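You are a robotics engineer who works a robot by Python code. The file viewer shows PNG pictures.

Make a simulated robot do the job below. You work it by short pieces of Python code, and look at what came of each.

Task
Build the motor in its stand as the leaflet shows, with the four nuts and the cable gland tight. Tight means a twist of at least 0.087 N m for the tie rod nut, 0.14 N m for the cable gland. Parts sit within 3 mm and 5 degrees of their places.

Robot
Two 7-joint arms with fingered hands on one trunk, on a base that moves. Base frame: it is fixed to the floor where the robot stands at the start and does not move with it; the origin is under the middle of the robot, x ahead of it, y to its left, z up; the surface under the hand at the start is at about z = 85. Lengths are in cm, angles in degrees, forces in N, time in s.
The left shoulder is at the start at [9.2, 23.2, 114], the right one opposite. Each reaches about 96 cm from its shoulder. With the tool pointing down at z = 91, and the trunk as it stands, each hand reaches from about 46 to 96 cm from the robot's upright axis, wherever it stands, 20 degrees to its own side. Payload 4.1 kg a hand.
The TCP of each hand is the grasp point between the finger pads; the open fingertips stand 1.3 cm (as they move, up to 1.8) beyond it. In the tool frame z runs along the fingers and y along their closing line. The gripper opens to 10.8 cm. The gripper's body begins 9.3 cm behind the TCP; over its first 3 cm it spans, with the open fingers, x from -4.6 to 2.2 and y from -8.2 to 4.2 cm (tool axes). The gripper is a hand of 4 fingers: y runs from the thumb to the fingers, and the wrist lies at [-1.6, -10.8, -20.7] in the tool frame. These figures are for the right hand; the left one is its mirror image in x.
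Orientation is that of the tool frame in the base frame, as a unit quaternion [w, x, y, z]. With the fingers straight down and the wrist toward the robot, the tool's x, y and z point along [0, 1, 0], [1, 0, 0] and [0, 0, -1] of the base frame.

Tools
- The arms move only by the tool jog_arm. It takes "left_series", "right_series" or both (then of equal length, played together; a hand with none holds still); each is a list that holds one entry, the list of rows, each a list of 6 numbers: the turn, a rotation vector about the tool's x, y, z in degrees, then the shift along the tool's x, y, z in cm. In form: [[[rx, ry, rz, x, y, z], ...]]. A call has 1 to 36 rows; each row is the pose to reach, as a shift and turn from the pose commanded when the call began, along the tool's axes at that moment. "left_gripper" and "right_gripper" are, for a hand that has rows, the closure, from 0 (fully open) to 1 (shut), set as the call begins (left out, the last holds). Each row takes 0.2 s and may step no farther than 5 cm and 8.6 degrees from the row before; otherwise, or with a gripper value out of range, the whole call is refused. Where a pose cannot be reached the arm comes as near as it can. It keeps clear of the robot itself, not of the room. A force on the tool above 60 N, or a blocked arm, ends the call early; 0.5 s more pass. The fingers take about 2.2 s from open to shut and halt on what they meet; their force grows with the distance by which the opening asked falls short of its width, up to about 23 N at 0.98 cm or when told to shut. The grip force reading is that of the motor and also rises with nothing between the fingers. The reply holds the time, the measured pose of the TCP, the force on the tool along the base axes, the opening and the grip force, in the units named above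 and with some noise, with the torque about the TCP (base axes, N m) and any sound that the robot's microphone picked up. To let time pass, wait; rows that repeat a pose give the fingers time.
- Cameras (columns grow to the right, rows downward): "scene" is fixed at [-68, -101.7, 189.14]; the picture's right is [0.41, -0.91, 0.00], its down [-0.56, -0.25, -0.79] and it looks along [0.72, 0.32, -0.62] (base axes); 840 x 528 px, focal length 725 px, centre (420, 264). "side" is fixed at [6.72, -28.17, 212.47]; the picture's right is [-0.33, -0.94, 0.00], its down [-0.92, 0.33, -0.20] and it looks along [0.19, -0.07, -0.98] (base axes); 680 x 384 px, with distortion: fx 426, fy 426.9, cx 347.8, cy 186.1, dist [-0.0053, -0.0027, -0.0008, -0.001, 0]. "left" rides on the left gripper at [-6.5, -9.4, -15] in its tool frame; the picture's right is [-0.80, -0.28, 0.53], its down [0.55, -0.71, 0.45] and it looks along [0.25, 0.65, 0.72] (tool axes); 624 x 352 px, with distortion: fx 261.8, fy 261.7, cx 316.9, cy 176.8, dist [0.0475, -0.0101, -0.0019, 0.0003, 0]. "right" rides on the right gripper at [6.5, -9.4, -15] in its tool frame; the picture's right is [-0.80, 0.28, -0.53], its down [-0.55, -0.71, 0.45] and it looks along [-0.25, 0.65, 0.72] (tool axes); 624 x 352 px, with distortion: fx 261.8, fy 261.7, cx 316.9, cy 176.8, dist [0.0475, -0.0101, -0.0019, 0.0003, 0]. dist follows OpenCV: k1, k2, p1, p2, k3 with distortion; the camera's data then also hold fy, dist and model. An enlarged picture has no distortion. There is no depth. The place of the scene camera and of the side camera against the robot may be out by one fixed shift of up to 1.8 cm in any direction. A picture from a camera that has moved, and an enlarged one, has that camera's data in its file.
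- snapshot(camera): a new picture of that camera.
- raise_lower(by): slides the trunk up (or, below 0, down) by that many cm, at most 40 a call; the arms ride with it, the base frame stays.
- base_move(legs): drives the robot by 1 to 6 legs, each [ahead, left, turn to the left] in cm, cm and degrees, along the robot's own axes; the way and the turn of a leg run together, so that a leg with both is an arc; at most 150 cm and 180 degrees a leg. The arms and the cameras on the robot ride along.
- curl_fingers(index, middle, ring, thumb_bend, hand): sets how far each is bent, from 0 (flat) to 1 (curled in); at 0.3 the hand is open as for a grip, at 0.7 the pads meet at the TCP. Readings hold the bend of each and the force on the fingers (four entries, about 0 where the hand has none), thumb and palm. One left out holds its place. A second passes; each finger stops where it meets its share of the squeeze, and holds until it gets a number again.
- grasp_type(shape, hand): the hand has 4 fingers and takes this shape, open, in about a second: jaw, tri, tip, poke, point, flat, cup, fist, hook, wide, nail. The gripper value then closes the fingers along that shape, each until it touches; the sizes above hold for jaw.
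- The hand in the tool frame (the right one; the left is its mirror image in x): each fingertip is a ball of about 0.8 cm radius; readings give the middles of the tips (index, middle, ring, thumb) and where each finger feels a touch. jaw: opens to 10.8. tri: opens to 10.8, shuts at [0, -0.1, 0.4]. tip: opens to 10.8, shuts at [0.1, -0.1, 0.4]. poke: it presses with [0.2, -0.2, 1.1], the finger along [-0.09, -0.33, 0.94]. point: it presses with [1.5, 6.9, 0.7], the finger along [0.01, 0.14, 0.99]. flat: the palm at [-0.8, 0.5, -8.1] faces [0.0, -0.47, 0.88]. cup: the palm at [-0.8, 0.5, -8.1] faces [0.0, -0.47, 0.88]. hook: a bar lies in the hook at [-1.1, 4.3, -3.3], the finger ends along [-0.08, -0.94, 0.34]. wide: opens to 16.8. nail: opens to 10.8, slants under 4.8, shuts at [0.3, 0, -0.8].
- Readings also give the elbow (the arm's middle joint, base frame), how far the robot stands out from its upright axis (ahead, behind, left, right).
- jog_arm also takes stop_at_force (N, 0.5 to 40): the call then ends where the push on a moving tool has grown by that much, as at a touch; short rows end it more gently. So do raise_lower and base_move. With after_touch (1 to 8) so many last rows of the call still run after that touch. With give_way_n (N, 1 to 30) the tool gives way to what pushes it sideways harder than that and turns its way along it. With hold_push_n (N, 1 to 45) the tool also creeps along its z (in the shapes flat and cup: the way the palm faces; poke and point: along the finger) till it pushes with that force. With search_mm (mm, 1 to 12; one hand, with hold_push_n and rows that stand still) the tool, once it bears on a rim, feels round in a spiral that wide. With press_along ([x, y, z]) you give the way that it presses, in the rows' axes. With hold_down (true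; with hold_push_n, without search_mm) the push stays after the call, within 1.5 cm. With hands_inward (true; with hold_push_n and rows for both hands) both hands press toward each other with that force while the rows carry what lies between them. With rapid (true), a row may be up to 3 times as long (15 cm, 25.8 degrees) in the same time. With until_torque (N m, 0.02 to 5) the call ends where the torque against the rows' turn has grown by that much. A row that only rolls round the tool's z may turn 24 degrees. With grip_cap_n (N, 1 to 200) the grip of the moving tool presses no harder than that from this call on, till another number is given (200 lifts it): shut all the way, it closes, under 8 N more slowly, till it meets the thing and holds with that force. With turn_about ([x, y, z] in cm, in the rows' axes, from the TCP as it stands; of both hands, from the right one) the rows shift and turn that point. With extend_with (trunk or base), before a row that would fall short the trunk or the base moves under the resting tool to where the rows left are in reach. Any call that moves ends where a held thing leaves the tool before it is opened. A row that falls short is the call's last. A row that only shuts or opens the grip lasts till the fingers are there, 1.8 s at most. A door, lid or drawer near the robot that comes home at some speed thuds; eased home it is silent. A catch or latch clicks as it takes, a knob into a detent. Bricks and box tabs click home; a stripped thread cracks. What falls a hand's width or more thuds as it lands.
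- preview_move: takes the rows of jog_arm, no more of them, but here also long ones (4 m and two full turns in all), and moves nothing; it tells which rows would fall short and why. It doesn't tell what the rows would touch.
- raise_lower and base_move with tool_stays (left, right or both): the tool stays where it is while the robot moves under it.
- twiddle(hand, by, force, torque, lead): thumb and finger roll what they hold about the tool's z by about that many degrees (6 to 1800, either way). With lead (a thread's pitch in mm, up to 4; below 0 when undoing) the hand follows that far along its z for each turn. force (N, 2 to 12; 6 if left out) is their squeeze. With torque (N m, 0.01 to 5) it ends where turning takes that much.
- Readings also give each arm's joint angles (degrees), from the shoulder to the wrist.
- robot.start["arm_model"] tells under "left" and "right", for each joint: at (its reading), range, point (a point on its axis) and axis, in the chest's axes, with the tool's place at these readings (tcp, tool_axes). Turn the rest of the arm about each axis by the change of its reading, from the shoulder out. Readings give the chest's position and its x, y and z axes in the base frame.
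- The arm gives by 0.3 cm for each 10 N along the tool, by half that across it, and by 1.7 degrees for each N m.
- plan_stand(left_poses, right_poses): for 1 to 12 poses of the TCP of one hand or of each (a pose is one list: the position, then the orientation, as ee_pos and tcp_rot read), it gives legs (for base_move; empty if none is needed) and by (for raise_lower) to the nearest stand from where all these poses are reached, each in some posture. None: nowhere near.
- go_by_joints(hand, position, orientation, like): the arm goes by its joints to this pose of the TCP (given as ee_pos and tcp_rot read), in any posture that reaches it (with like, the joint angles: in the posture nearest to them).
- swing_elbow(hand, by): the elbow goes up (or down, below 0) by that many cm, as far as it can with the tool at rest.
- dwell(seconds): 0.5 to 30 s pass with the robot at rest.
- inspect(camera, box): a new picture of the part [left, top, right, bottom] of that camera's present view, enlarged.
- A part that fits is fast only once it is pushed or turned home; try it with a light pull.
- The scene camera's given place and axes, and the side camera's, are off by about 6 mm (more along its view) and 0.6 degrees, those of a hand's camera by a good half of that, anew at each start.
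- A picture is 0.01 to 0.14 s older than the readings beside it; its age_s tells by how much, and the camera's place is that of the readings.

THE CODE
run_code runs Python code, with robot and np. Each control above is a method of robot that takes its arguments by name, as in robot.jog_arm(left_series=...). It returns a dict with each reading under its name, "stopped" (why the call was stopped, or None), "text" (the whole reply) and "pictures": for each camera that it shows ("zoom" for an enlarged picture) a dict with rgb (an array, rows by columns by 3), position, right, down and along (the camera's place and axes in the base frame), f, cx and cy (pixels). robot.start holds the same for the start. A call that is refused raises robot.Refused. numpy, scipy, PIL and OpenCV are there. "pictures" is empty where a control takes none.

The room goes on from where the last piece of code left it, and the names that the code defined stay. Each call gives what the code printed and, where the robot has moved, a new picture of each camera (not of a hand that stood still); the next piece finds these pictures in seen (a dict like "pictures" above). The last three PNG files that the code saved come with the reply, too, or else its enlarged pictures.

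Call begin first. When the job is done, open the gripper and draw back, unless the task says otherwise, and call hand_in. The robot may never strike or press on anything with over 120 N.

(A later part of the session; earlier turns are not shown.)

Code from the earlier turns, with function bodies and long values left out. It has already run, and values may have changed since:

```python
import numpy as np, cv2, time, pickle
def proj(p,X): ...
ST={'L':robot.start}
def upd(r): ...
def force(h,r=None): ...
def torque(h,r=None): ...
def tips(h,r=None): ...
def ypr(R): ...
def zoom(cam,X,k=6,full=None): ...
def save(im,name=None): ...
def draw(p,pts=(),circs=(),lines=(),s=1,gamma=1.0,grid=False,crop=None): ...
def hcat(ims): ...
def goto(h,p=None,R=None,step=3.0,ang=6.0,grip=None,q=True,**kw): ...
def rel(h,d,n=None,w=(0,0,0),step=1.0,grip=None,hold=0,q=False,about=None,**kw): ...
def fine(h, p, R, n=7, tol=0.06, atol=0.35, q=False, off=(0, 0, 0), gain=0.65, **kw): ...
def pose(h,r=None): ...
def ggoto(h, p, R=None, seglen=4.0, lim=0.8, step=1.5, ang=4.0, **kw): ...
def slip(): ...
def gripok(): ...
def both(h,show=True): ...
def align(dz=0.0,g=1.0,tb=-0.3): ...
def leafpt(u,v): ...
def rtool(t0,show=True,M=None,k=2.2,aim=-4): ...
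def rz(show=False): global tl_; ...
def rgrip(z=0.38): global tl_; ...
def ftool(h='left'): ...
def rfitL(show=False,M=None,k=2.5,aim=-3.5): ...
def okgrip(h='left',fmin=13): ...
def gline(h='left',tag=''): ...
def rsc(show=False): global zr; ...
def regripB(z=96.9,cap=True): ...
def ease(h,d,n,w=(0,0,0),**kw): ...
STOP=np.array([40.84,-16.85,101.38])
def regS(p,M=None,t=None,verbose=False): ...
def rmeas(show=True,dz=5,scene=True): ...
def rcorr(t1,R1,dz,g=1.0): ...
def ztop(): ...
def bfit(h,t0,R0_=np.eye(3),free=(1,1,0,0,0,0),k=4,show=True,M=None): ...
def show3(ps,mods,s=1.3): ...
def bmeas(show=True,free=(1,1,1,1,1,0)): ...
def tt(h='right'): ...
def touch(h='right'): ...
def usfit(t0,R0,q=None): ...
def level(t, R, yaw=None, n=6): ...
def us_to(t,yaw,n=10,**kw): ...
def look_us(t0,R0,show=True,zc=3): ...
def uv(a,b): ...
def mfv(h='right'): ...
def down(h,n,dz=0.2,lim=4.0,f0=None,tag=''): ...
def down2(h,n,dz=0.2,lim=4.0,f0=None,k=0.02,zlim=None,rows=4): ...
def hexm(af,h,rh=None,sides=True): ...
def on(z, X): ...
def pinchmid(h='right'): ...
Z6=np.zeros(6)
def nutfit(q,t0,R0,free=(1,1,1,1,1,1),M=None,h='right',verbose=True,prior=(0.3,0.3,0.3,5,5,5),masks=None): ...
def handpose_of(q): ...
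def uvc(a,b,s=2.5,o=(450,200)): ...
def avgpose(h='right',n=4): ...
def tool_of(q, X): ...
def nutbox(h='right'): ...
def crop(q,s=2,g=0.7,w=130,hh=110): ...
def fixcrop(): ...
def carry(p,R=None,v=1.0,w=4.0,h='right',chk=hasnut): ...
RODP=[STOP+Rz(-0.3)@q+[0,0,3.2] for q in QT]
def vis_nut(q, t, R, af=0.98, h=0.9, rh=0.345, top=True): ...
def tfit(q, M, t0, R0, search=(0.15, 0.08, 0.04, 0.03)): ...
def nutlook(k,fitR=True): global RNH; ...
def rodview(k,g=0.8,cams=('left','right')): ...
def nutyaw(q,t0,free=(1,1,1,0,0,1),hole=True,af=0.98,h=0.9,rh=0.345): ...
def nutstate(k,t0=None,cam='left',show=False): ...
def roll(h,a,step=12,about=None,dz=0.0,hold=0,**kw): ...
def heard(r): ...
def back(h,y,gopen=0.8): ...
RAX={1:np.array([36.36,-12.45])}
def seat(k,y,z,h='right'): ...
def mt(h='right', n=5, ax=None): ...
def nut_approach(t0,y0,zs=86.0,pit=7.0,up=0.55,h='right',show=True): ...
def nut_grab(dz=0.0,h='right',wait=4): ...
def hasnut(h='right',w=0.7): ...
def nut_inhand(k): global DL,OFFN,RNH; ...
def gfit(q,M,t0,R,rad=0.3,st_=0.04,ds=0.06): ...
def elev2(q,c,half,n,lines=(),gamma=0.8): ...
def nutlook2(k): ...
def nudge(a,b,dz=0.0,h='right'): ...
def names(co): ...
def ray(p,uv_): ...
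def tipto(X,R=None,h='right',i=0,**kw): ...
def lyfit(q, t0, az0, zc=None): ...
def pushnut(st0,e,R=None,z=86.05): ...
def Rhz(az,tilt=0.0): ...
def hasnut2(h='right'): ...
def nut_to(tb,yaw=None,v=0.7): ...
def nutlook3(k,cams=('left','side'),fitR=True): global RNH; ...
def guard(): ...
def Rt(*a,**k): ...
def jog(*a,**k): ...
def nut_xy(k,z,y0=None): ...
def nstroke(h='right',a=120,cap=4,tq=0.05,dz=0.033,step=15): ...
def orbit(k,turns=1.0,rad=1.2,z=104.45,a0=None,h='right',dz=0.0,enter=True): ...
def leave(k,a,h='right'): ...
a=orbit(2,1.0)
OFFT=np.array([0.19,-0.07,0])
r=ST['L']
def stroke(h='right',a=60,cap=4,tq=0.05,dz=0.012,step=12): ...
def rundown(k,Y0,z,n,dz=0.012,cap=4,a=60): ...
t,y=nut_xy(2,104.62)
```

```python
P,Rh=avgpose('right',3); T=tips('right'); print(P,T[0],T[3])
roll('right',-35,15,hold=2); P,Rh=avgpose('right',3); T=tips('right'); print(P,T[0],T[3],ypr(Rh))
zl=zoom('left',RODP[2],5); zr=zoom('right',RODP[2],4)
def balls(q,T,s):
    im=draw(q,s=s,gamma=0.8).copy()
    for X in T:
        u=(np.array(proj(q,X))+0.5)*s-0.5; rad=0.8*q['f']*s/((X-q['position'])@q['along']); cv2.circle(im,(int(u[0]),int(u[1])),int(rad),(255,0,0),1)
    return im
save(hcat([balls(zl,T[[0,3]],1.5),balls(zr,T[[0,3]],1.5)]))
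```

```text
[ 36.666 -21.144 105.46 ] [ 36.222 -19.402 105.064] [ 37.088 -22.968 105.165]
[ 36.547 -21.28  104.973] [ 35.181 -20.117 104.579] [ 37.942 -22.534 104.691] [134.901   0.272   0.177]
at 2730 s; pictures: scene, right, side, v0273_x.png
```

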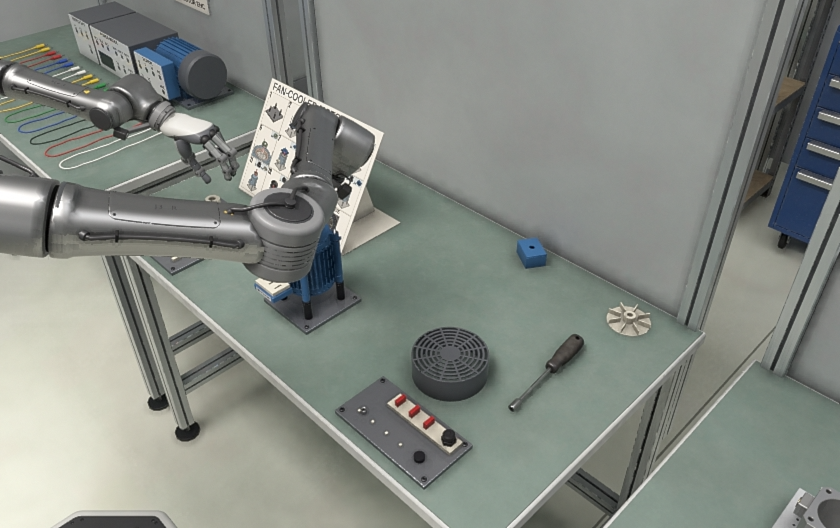

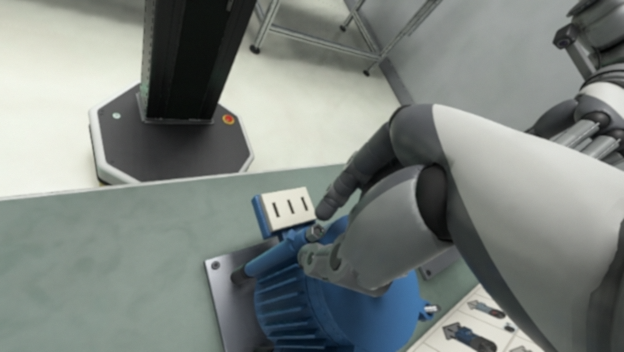

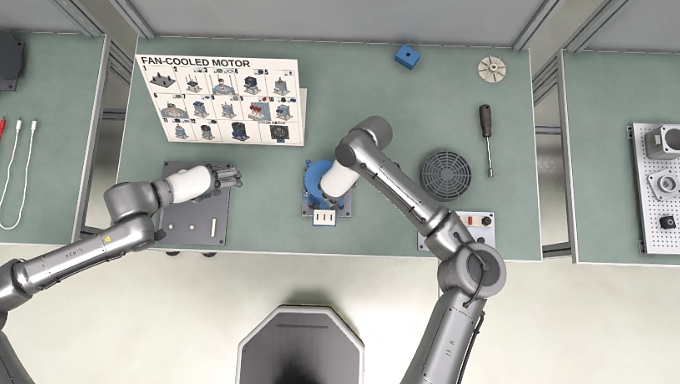

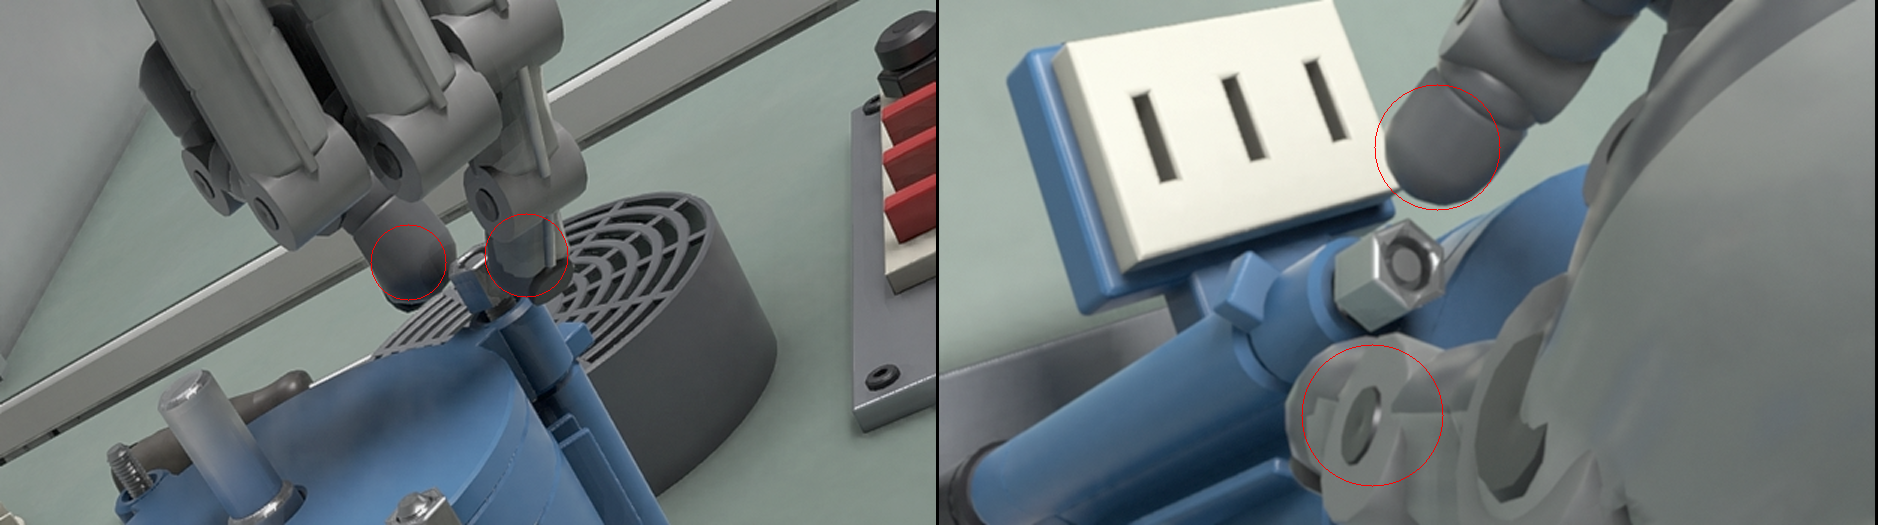

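```python
rel('right',(0,0,2),q=True)
def airtest(Y0,k=2,z=107):
    seat(k,Y0,z); out=[]
    for a in (20,20,20,-20,-20,-20):
        roll('right',a,10,hold=1); P,Rh=pose('right'); out.append(np.round(np.r_[P+Rh@OFFT-np.r_[RAX[k],z],ST['L']['right_elbow'][2],ST['L']['chest position'][2]],2))
    print(np.array(out),ST['L']['right_joint angles'])
airtest(160)
upd(robot.swing_elbow(hand='right',by=-15)); airtest(160)
```

```text
[[  0.08  -0.02   0.04 131.57 140.73]
 [  0.1   -0.06  -0.15 131.13 140.73]
 [ -0.07  -0.04  -0.12 130.98 140.5 ]
 [  0.01  -0.12  -0.22 130.76 140.5 ]
 [ -0.04  -0.11  -0.08 131.47 140.63]
 [  0.05  -0.13  -0.03 131.97 140.51]] [65.8, 37.7, -60.0, 78.7, 109.5, -102.6, -105.4]
[[ -0.04   0.04   0.   130.77 140.57]
 [ -0.06  -0.18  -0.11 129.96 140.58]
 [ -0.03  -0.12  -0.15 130.12 140.81]
 [ -0.05  -0.08   0.   130.32 140.81]
 [  0.03  -0.07  -0.03 130.38 140.81]
 [ -0.07   0.03  -0.   131.6  140.96]] [64.6, 36.9, -58.5, 78.5, 108.0, -103.6, -105.1]
at 2754 s; pictures: scene, right, side
```

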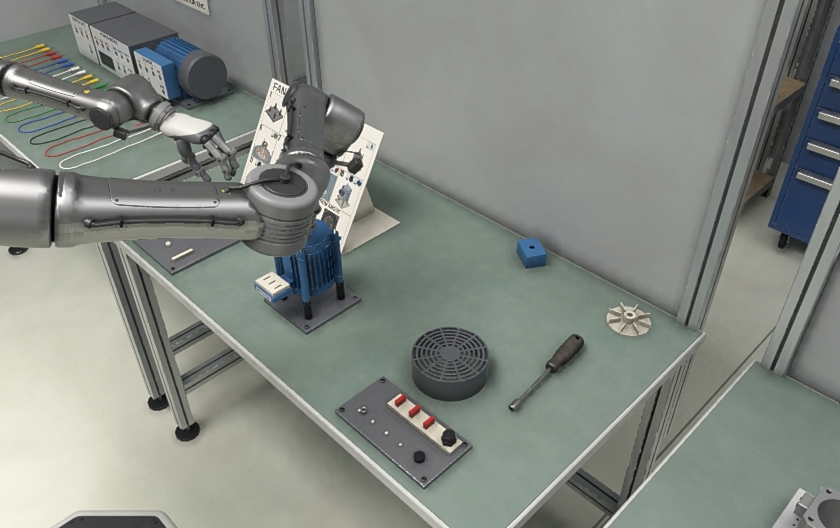

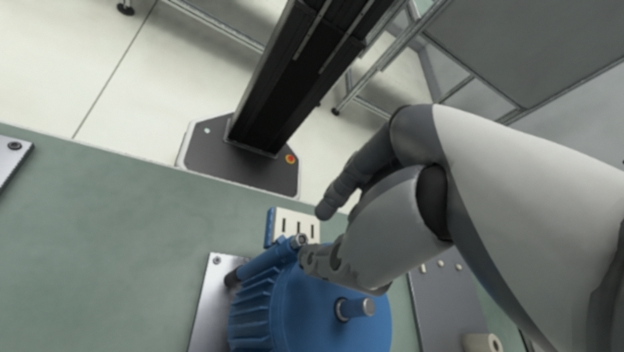

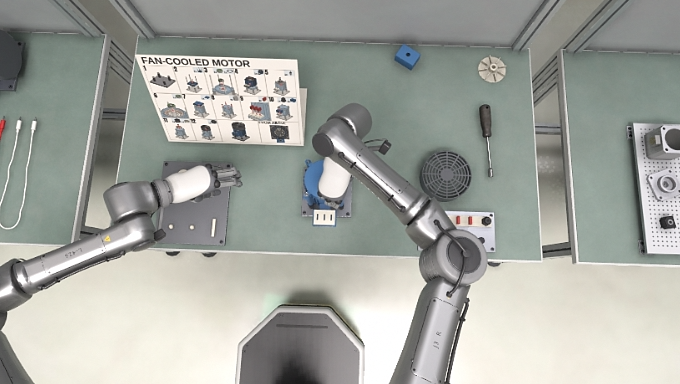

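```python
def stroke(h='right',a=60,cap=4,dz=0.012,step=12):
    r=jog(h,[Z6]*5,grip=1.0,grip_cap_n=cap,ok=True); y0=ypr(pose(h)[1])[0]; w=r[h+'_gripper_width']; f=ftool(h); tc=touch(h)
    ab=OFFT.copy()
    if tc and tc[0] and tc[3]: ab[1]=0.5*ab[1]+0.25*(tc[0][1]+tc[3][1])
    r=roll(h,a,step,about=ab,dz=dz,hold=3); y1=ypr(pose(h)[1])[0]; stp=r['stopped']
    print('%.0f->%.0f'%(y0,y1),'w',w,r[h+'_gripper_width'],'F0',np.round(f,1),'F',np.round(ftool(h),1),'Tz %.2f'%torque(h)[2],'p',np.round(pose(h)[0],2),r[h+'_finger forces'][0],r[h+'_finger forces'][4],tc and (tc[0],tc[3]),stp or '',heard(r))
    return stp,y0,y1
rundown(2,163,104.68,6)
seat(2,135,106.5); save(rodview(2))
```

```text
163->103 w 0.69 0.51 F0 [-0.4  0.2 -0.2] F [-0.   0.3 -0.6] Tz 0.00 p [ 36.65 -21.14 104.57] 2.0 1.9 ([0.19, 0.46, 0.4], [0.29, -0.58, 0.3])  []
163->103 w 0.0 0.0 F0 [ 1.   0.3 -7.6] F [ -5.9   1.5 -17.6] Tz 0.02 p [ 36.86 -20.79 105.63] 0.2 0.1 ([0.18, 0.45, 0.42], [0.2, -0.62, 0.32])  []
ended
R p [ 36.4  -21.27 105.63] ypr [135.2  -0.1   0.5] F [-0.1  1.  -0.2] T [ 0.05  0.04 -0.01] w 2.16 g 0.0 stop: None
at 2775 s; pictures: scene, right, side, v0274_x.png
```

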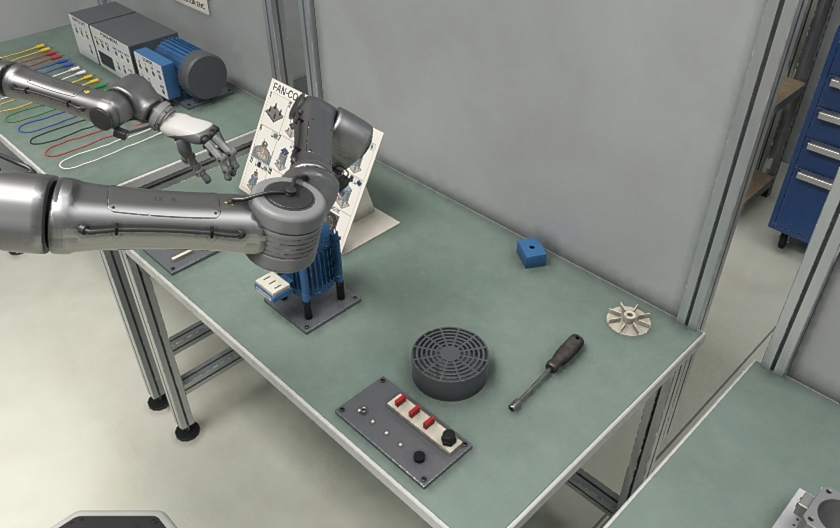

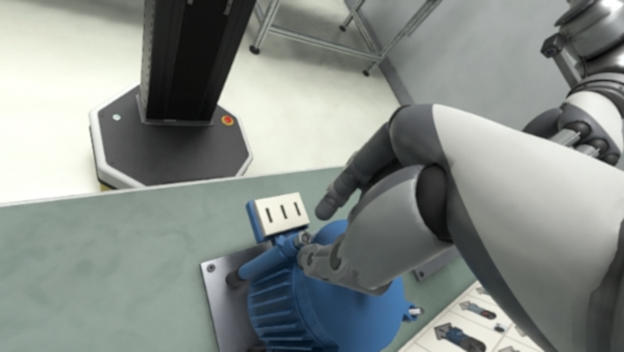

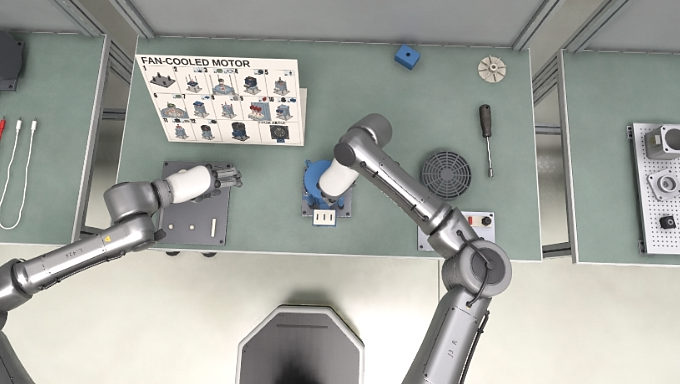

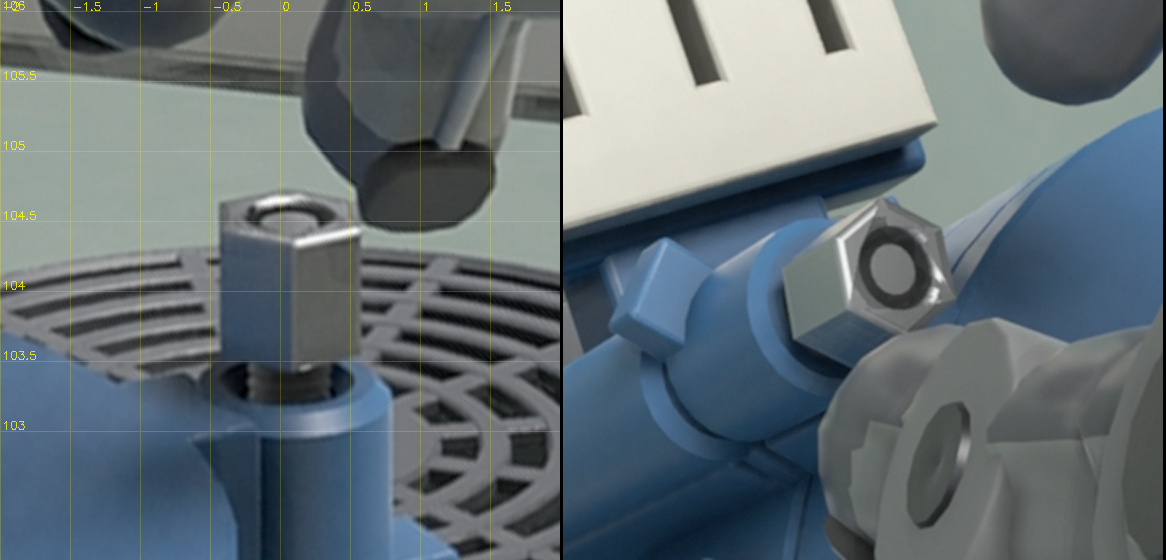

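```python
def stroke(h='right',a=50,cap=5,dz=0.012,step=12,g=0.95):
    r=jog(h,[Z6]*5,grip=g,grip_cap_n=cap,ok=True); y0=ypr(pose(h)[1])[0]; w=r[h+'_gripper_width']; f=ftool(h); tc=touch(h); z0=pose(h)[0][2]
    ab=OFFT.copy()
    if tc and tc[0] and tc[3]: ab[1]=0.5*ab[1]+0.25*(tc[0][1]+tc[3][1])
    r=roll(h,a,step,about=ab,dz=dz,hold=3); y1=ypr(pose(h)[1])[0]; stp=r['stopped']
    print('%.0f->%.0f'%(y0,y1),'w',w,r[h+'_gripper_width'],'F0',np.round(f,1),'F',np.round(ftool(h),1),'Tz %.2f'%torque(h)[2],'z %.2f %.2f'%(z0,pose(h)[0][2]),r[h+'_finger forces'][0],r[h+'_finger forces'][4],tc and (tc[0],tc[3]),stp or '',heard(r))
    return stp,y0,y1
def rundown(k,Y0,z,n,dz=0.01,cap=5,a=55):
    for i in range(n):
        if i%3==0: seat(k,Y0,z-dz*i)
        stp,y0,y1=stroke(a=a,dz=dz,cap=cap); f=ftool('right')
        if stp or f[2]<-6 or np.linalg.norm(f[:2])>7:
            jog('right',[Z6]*2,grip=0.8,ok=True); print('ended'); return False
        back('right',Y0)
    return True
seat(2,150,105.3)
rundown(2,162,104.52,6)
seat(2,135,106.5); save(rodview(2))
```

```text
162->107 w 0.46 0.46 F0 [-0.4 -0.1 -0.4] F [-0.6 -0.5 -0.3] Tz 0.05 z 104.72 104.59 1.7 2.4 ([0.3, 0.45, 0.29], [0.29, -0.78, 0.28])  []
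162->107 w 0.74 0.58 F0 [-0.2  0.1  0.2] F [-3.1 -0.3 -1.2] Tz 0.00 z 104.66 104.58 1.1 1.8 ([0.35, 0.37, 0.41], [0.22, -0.6, 0.28])  []
162->107 w 0.63 0.7 F0 [ 0.2  0.5 -1. ] F [-0.4 -0.2 -3.9] Tz 0.03 z 104.62 104.83 0.0 0.0 ([0.31, 0.43, 0.42], [0.23, -0.58, 0.18])  []
163->107 w 0.59 0.6 F0 [ 1.5 -0.6 -4.9] F [-0.1 -1.3 -4. ] Tz -0.03 z 105.35 105.27 0.1 0.0 (None, [-0.71, -2.15, 1.27])  []
162->135 w 0.97 0.85 F0 [-0.7 -1.5 -1. ] F [-1.3 -1.1 -1. ] Tz 0.01 z 105.15 105.27 0.0 0.0 ([0.31, 0.42, 0.68], [0.28, -0.51, 0.67]) stopped in row 4 (right hand): the held thing left the tool; the commanded pose is now the measured one []
ended
at 2826 s; pictures: scene, side, v0275_x.png
```

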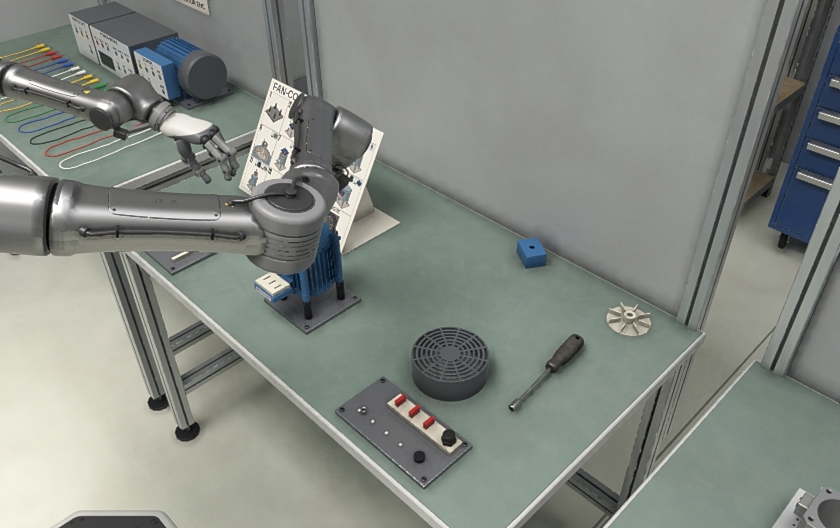

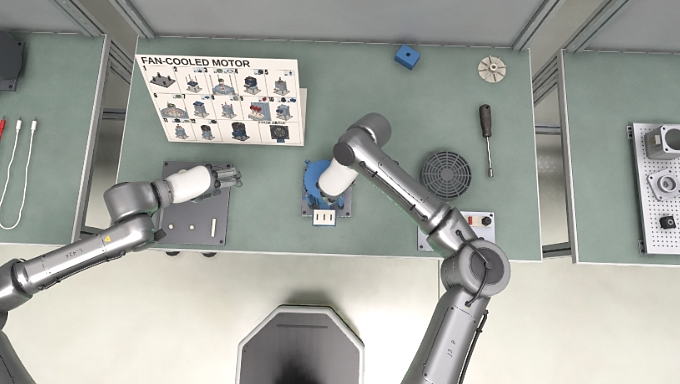

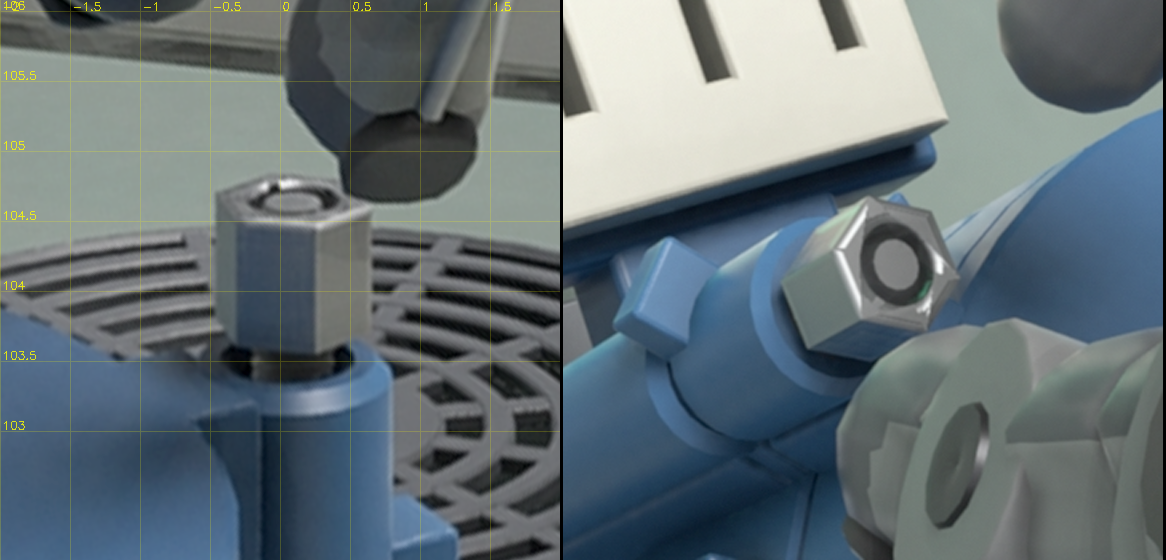

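```python
rel('right',(0,0,3.5),step=1.5,q=True); ggoto('right',np.r_[RAX[2],110.],Rt(75))
upd(robot.grasp_type(shape='nail',hand='right')); r=jog('right',[Z6]*2,grip=0.86,grip_cap_n=4)
r=upd(robot.raise_lower(by=-4,tool_stays='both')); print(r['chest position'],r['right_joint angles'])
OFFT=np.array([0.15,0.0,0])
seat(2,75,106.6); t,y=nut_xy(2,104.55); RAX[2]=t[:2]
def nstroke(h='right',a=60,cap=5,step=12,push=2):
    r=jog(h,[Z6]*5,grip=1.0,grip_cap_n=cap,ok=True); y0=ypr(pose(h)[1])[0]; w=r[h+'_gripper_width']; f=ftool(h); tc=touch(h); z0=pose(h)[0][2]
    r=roll(h,a,step,hold=2,hold_push_n=push); y1=ypr(pose(h)[1])[0]; stp=r['stopped']; z1=pose(h)[0][2]
    print('%.0f->%.0f'%(y0,y1),'w',w,r[h+'_gripper_width'],'F0',np.round(f,1),'F',np.round(ftool(h),1),'Tz %.2f'%torque(h)[2],'z %.2f %.2f'%(z0,z1),r[h+'_finger forces'][0],r[h+'_finger forces'][4],tc and (tc[0],tc[3]),stp or '',heard(r))
    return stp,z1
def nrundown(k,Y0,z,n,dz=0.015):
    for i in range(n):
        if i==0: seat(k,Y0,z)
        else:
            back('right',Y0,0.86); Rg=Rt(Y0); fine('right',np.r_[RAX[k],z-dz*i]-Rg@OFFT,Rg,q=True,n=3,tol=0.08)
        stp,z1=nstroke(); f=ftool('right')
        if np.linalg.norm(f)>8: print('ended'); break
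    jog('right',[Z6]*2,grip=0.86,ok=True)
Y0=y if y>45 else y+60
Y0=Y0 if Y0>60 else Y0+60*(Y0<50)
nrundown(2,Y0,104.3,4)
seat(2,45,106.5); t,y=nut_xy(2,104.5); save(rodview(2))
```

```text
R p [ 36.45 -21.3  109.9 ] ypr [74.8 -0.2 -0.2] F [0.1 0.6 0. ] T [-0.   -0.04  0.  ] w 2.06 g 0.0 stop: None
right {'leafA': 37.3, 'leafH': 27.8, 'wall': 49.3, 'table': 33.0, 'motor': 16.1, 'rotor': 58.7, 'cover': 35.9} elb [ 10.4 -56.7 133.5]
[-23.91, 3.37, 136.67] [58.4, 60.9, -57.7, 113.5, 89.7, -55.6, -15.7]
nut 2 [ 36.41 -21.18 104.55] 33.1
93->33 w 0.21 0.2 F0 [-0.6 -0.4 -0.5] F [-1.7 -0.2 -2.6] Tz 0.01 z 104.35 104.35 6.1 5.2 ([0.05, 0.48, -0.11], [-0.11, -0.5, -0.12])  []
93->33 w 0.08 0.09 F0 [-0.6 -0.7 -1.6] F [-3.1 -0.7 -2.6] Tz 0.00 z 104.47 104.33 5.7 6.2 ([-0.01, 0.52, 0.04], [-0.02, -0.45, -0.08])  []
94->34 w 0.16 0.23 F0 [-0.2 -0.8 -1.2] F [-0.8  0.  -2.4] Tz -0.01 z 104.34 104.22 6.1 4.3 ([-0.03, 0.48, 0.07], [0.0, -0.49, -0.05])  []
93->33 w 0.08 0.16 F0 [-0.1 -0.1 -0.8] F [-1.6 -0.5 -2.5] Tz 0.02 z 104.29 104.41 5.6 4.8 ([0.14, 0.63, -0.03], [0.08, -0.51, 0.0])  []
nut 2 [ 36.41 -21.17 104.5 ] 42.0
at 2881 s; pictures: scene, right, side, v0276_x.png
```

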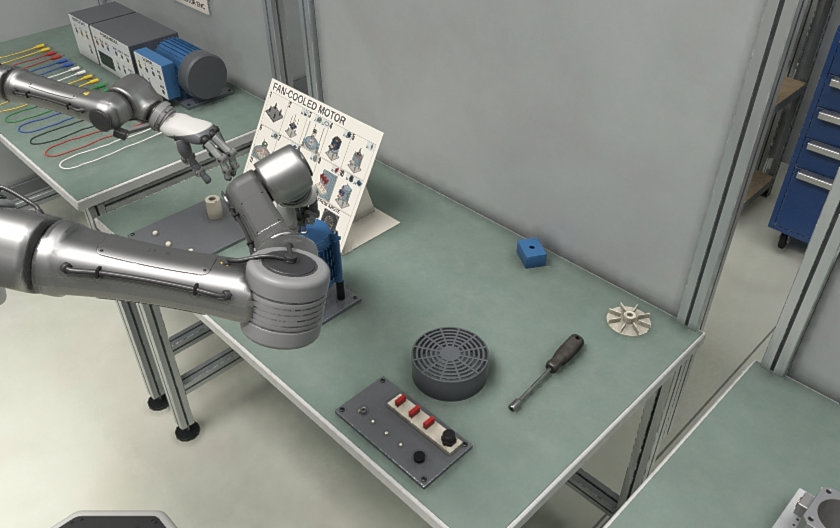

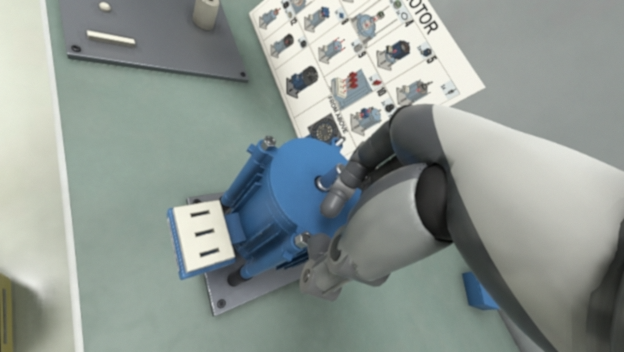

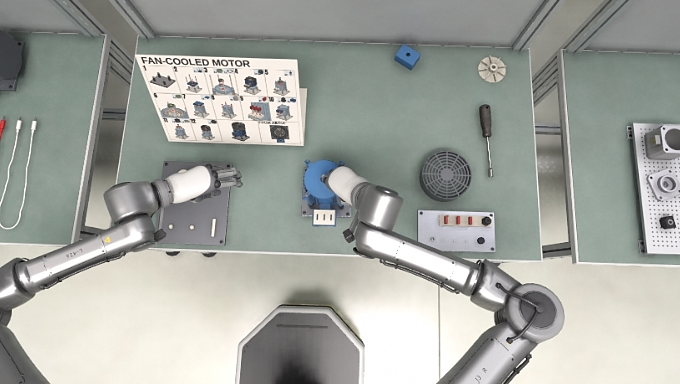

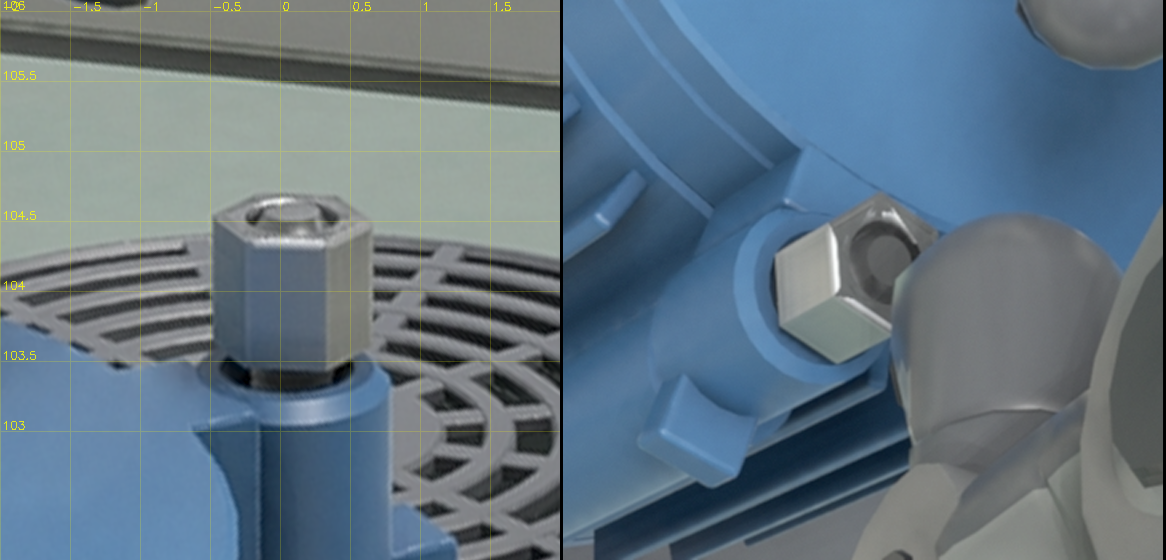

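```python
OFFT=np.array([0.1,0.0,0])
def elbow_fix(zmax=128,to=120):
    ez=ST['L']['right_elbow'][2]
    if ez>zmax: upd(robot.swing_elbow(hand='right',by=to-ez)); print('elbow',ez,'->',ST['L']['right_elbow'][2])
for blk in range(2):
    elbow_fix(); nrundown(2,93,104.24-0.09*blk,6); seat(2,60,106.3)
t,y=nut_xy(2,104.35); save(rodview(2))
```

```text
elbow 129.77 -> 120.66
93->33 w 0.23 0.26 F0 [-0.5 -0.1 -0.7] F [-2.  -0.3 -2.4] Tz 0.00 z 104.24 104.16 6.5 6.0 ([-0.07, 0.58, -0.09], [-0.09, -0.53, -0.13])  []
93->33 w 0.33 0.29 F0 [-0.2 -0.7 -1.7] F [-1.4  0.6 -3. ] Tz 0.01 z 104.20 104.29 5.6 4.9 ([0.04, 0.52, -0.08], [0.16, -0.52, -0.24])  []
93->33 w 0.24 0.21 F0 [ 0.3 -0.2 -0.3] F [-1.4 -0.7 -1.6] Tz 0.02 z 104.23 104.29 5.4 5.7 ([-0.1, 0.62, 0.02], [-0.07, -0.57, -0.12])  []
93->33 w 0.0 0.0 F0 [ 0.5 -0.3 -1.1] F [-1.1 -0.5 -2.2] Tz 0.00 z 104.27 104.30 6.7 6.1 ([-0.13, 0.65, 0.04], [-0.14, -0.37, 0.03])  []
93->33 w 0.25 0.15 F0 [-0.3 -0.3 -1.5] F [-1.4 -0.5 -2.7] Tz -0.01 z 104.14 104.25 5.6 5.2 ([-0.02, 0.49, -0.07], [0.17, -0.52, -0.08])  []
93->33 w 0.05 0.0 F0 [ 0.5 -0.4 -1. ] F [-0.6 -0.5 -2.8] Tz -0.02 z 104.18 104.20 6.1 6.2 ([-0.07, 0.6, -0.05], [-0.08, -0.48, 0.04])  []
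elbow 129.17 -> 121.19
93->33 w 0.0 0.0 F0 [-0.3  0.5 -1.1] F [-1.7  1.  -1.8] Tz -0.01 z 104.34 104.28 6.9 3.1 ([-0.03, 0.5, -0.02], [-0.23, -0.49, -0.01])  []
93->63 w 0.23 0.13 F0 [-0.5  0.6 -2.4] F [-0.1  0.8 -2.4] Tz -0.01 z 104.32 104.23 1.1 0.1 (None, [-0.15, -0.3, -0.13]) stopped in row 4 (right hand): the held thing left the tool; the commanded pose is now the measured one []
93->33 w 0.29 0.29 F0 [-0.3  0.  -0.4] F [-2.4 -0.8 -1.5] Tz 0.01 z 104.24 104.22 4.3 5.6 ([0.01, 0.69, -0.12], [-0.17, -0.37, -0.07])  []
93->33 w 0.2 0.12 F0 [ 0.7 -1.6 -1.2] F [-3.3  0.3 -2.4] Tz -0.01 z 104.26 104.25 5.9 6.0 ([-0.19, 0.43, 0.03], [-0.13, -0.49, -0.06])  []
93->33 w 0.0 0.0 F0 [ 0.  -0.1 -1. ] F [-1.1  2.8 -2.4] Tz 0.01 z 104.40 104.28 7.9 4.3 ([-0.11, 0.47, -0.02], [-0.2, -0.48, 0.02])  []
93->33 w 0.25 0.17 F0 [-0.1 -0.5 -0.9] F [-1.4  0.3 -3.3] Tz 0.01 z 104.11 104.18 6.6 5.6 ([-0.07, 0.62, -0.09], [-0.12, -0.49, -0.12])  []
nut 2 [ 36.52 -21.11 104.35] 56.4
at 2992 s; pictures: scene, right, side, v0277_x.png
```

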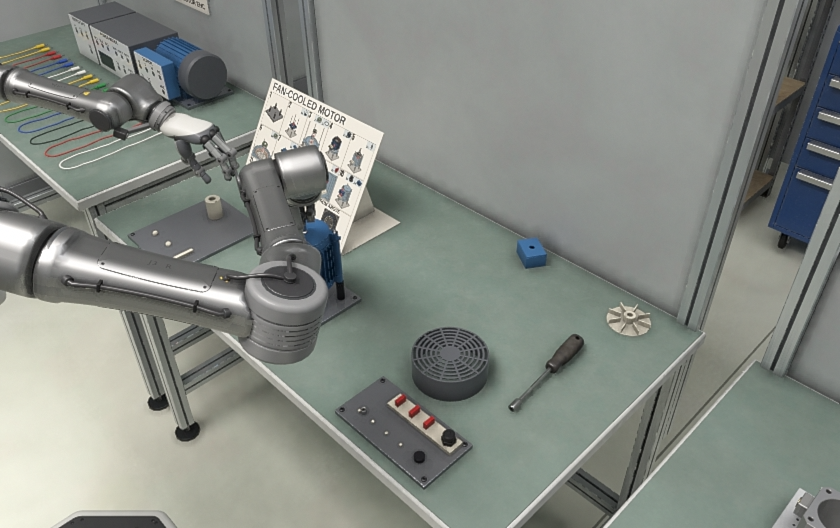

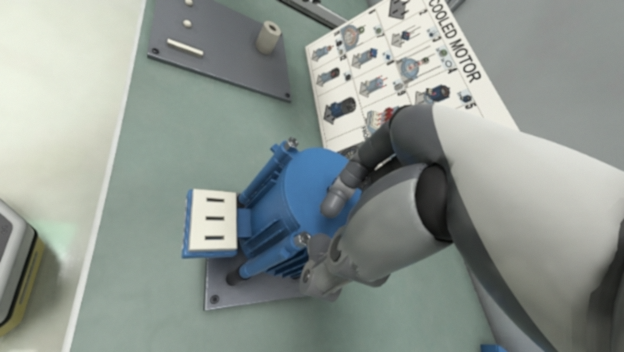

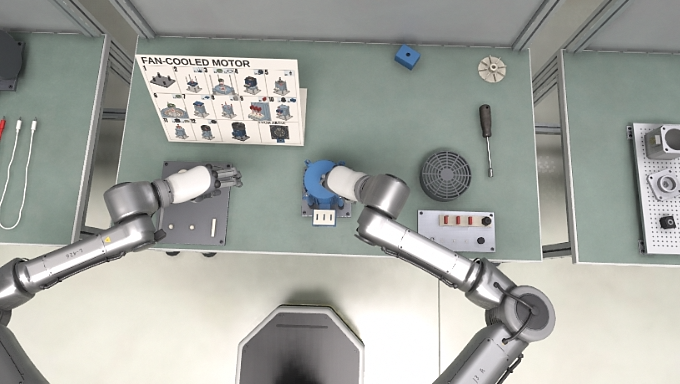

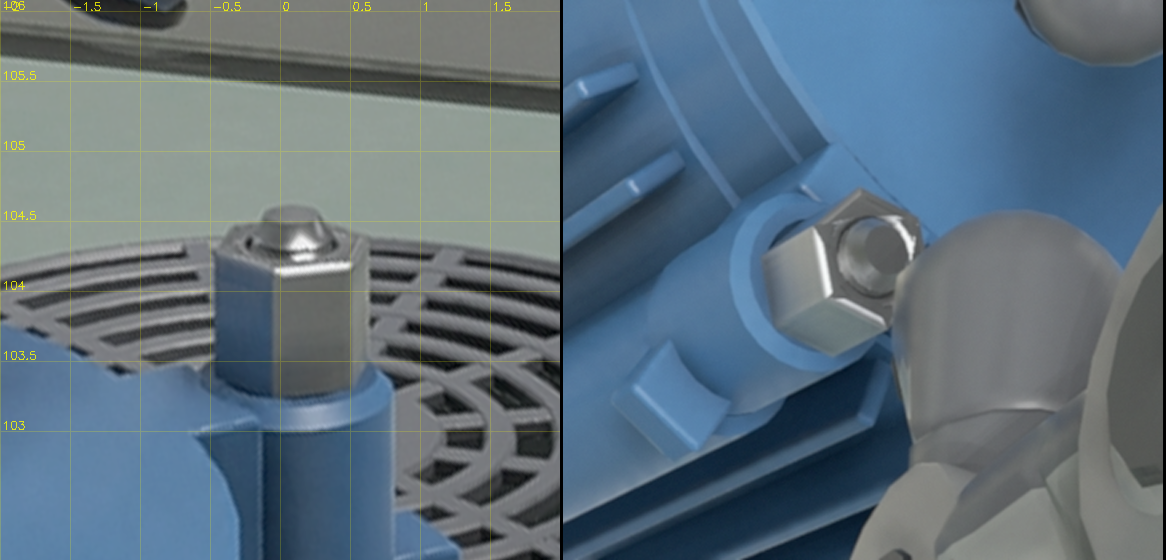

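```python
import inspect as _insp
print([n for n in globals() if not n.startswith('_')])
print(pose('right'), pose('left'))
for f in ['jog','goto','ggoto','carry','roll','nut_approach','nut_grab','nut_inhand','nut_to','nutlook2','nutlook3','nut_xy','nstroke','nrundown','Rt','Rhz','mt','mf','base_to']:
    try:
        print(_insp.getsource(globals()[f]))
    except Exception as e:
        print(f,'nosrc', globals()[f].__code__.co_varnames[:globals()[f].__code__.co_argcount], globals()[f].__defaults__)
```

```text
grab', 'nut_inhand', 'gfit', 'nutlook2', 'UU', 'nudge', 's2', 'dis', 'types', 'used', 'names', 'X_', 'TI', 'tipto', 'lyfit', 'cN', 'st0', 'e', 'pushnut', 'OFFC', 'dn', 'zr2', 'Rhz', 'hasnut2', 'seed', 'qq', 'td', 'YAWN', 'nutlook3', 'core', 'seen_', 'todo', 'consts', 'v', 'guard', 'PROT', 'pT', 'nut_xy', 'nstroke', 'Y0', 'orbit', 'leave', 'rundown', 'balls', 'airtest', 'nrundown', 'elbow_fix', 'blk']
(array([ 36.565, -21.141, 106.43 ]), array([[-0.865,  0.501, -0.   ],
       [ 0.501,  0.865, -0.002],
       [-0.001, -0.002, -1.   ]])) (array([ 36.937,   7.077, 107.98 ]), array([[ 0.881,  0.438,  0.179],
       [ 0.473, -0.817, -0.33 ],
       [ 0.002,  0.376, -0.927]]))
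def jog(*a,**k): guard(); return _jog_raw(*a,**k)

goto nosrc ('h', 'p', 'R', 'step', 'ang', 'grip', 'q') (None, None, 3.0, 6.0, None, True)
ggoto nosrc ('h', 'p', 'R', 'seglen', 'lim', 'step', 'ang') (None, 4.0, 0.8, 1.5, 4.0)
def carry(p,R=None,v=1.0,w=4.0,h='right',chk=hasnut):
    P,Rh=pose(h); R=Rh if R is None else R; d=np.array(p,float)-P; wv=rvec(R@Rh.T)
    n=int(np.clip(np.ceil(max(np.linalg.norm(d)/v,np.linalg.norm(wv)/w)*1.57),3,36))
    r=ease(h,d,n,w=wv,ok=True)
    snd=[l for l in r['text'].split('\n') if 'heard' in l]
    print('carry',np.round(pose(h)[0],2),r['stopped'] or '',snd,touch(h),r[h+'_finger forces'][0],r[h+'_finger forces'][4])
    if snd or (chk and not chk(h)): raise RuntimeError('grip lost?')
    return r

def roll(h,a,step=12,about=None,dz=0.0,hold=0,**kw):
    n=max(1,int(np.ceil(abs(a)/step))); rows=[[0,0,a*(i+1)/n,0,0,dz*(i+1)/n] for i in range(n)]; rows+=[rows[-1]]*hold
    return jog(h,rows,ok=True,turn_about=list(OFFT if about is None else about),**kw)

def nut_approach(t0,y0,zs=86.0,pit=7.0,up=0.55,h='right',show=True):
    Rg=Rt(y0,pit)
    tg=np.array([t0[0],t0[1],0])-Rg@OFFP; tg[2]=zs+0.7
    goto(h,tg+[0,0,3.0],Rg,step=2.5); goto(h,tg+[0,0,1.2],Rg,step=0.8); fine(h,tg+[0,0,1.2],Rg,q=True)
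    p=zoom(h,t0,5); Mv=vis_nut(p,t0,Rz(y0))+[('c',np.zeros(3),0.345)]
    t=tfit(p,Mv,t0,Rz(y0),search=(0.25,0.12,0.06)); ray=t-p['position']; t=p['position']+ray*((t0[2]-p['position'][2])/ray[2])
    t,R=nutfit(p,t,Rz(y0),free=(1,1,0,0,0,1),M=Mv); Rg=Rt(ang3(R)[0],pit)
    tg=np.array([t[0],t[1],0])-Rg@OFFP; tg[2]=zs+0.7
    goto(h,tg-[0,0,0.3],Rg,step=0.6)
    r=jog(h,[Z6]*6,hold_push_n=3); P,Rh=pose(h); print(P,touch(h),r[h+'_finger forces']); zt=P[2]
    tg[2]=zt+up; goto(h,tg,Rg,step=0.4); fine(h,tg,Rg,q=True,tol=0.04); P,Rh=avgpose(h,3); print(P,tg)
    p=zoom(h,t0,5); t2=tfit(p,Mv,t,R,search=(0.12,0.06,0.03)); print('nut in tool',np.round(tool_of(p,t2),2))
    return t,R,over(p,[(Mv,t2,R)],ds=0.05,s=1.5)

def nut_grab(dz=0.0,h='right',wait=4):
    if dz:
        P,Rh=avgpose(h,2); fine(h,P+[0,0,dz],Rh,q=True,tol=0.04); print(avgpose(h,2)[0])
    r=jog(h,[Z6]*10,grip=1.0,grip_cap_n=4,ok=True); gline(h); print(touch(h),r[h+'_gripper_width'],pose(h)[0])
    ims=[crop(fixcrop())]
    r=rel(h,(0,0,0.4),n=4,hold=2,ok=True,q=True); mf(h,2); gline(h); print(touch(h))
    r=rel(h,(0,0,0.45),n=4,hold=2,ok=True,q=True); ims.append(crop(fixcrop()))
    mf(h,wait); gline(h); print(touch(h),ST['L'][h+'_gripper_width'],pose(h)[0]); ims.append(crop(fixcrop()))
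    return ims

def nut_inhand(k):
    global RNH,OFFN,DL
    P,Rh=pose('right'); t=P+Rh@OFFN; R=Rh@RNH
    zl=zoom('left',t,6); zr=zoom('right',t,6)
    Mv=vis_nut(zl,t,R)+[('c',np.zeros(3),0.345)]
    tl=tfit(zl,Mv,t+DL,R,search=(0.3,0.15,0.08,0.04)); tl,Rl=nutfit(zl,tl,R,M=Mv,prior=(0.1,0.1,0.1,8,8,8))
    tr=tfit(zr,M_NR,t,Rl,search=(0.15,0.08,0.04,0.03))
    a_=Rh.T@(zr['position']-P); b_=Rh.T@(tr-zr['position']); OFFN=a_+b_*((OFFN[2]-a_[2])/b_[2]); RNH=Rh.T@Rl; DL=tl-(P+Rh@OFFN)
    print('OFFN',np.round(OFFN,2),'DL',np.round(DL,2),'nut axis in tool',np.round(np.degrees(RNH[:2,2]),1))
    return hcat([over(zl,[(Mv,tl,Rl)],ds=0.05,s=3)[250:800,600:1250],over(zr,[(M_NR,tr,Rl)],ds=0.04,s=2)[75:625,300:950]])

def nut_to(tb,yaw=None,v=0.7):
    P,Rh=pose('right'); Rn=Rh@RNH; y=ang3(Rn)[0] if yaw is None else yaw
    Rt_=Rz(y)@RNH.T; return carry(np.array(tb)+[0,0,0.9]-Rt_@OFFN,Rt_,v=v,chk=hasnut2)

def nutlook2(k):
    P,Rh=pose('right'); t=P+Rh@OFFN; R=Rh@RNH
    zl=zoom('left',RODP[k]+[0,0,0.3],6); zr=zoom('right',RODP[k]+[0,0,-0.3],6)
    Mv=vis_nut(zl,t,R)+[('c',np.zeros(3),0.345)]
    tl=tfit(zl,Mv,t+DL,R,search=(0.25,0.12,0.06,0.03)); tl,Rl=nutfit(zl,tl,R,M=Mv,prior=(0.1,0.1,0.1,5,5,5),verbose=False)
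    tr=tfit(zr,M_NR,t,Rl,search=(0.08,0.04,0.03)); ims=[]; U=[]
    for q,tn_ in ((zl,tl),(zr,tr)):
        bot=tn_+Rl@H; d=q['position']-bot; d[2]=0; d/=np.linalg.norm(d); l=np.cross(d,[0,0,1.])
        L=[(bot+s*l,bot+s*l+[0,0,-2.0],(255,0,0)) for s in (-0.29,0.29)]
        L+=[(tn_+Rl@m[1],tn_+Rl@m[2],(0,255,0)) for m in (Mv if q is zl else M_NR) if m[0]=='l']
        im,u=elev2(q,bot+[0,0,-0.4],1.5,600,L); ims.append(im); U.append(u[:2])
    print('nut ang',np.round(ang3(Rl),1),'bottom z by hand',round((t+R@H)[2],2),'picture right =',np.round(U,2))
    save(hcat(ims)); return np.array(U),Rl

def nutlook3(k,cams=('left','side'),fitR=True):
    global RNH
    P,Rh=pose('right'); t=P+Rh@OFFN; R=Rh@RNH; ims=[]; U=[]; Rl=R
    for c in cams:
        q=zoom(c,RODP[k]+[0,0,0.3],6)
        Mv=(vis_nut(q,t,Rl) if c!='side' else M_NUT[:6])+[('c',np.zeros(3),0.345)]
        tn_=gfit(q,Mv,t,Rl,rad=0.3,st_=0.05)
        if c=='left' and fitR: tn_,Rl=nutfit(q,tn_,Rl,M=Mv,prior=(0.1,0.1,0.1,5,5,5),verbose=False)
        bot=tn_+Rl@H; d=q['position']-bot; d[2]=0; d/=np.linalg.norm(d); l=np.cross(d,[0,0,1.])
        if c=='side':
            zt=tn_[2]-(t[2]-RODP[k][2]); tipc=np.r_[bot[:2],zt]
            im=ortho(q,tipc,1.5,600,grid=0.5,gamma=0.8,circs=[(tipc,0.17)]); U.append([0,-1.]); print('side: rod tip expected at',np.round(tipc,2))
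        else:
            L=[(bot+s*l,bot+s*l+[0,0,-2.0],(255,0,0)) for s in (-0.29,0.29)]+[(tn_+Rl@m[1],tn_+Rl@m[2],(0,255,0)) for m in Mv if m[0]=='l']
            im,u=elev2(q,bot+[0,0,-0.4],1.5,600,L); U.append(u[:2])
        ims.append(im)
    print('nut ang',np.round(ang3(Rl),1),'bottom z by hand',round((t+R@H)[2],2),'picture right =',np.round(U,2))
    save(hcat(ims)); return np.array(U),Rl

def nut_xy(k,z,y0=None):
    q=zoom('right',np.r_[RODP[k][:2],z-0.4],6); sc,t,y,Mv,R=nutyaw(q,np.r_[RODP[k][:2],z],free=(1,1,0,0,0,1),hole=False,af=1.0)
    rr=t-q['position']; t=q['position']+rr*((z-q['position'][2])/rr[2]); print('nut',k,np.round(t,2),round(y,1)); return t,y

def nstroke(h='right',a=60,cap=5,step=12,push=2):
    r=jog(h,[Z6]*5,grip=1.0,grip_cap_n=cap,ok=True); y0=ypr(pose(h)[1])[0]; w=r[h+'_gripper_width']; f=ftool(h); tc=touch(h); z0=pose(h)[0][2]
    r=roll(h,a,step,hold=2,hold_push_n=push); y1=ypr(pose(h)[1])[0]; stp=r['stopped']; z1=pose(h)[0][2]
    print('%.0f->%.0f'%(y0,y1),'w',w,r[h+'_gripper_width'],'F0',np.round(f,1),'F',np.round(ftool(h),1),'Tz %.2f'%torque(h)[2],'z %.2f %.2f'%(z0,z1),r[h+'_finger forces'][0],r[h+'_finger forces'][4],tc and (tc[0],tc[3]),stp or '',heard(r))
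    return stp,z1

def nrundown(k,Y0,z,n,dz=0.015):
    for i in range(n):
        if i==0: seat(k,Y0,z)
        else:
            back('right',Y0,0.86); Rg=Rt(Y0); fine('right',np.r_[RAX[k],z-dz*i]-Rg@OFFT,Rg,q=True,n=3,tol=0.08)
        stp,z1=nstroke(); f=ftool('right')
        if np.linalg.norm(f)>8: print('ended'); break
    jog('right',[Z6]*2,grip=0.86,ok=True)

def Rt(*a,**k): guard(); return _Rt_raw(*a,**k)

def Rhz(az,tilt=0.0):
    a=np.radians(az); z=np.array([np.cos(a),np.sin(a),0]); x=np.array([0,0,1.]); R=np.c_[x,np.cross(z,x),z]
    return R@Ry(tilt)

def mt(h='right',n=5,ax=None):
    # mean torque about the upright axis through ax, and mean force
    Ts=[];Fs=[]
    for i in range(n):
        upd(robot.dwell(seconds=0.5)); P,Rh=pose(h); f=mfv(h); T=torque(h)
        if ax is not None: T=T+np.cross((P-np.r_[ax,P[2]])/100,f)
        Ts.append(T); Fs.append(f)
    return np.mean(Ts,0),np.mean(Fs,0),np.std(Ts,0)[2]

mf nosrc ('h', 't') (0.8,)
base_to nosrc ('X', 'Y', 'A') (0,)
at 2992 s; pictures: none, as the robot has not moved
```

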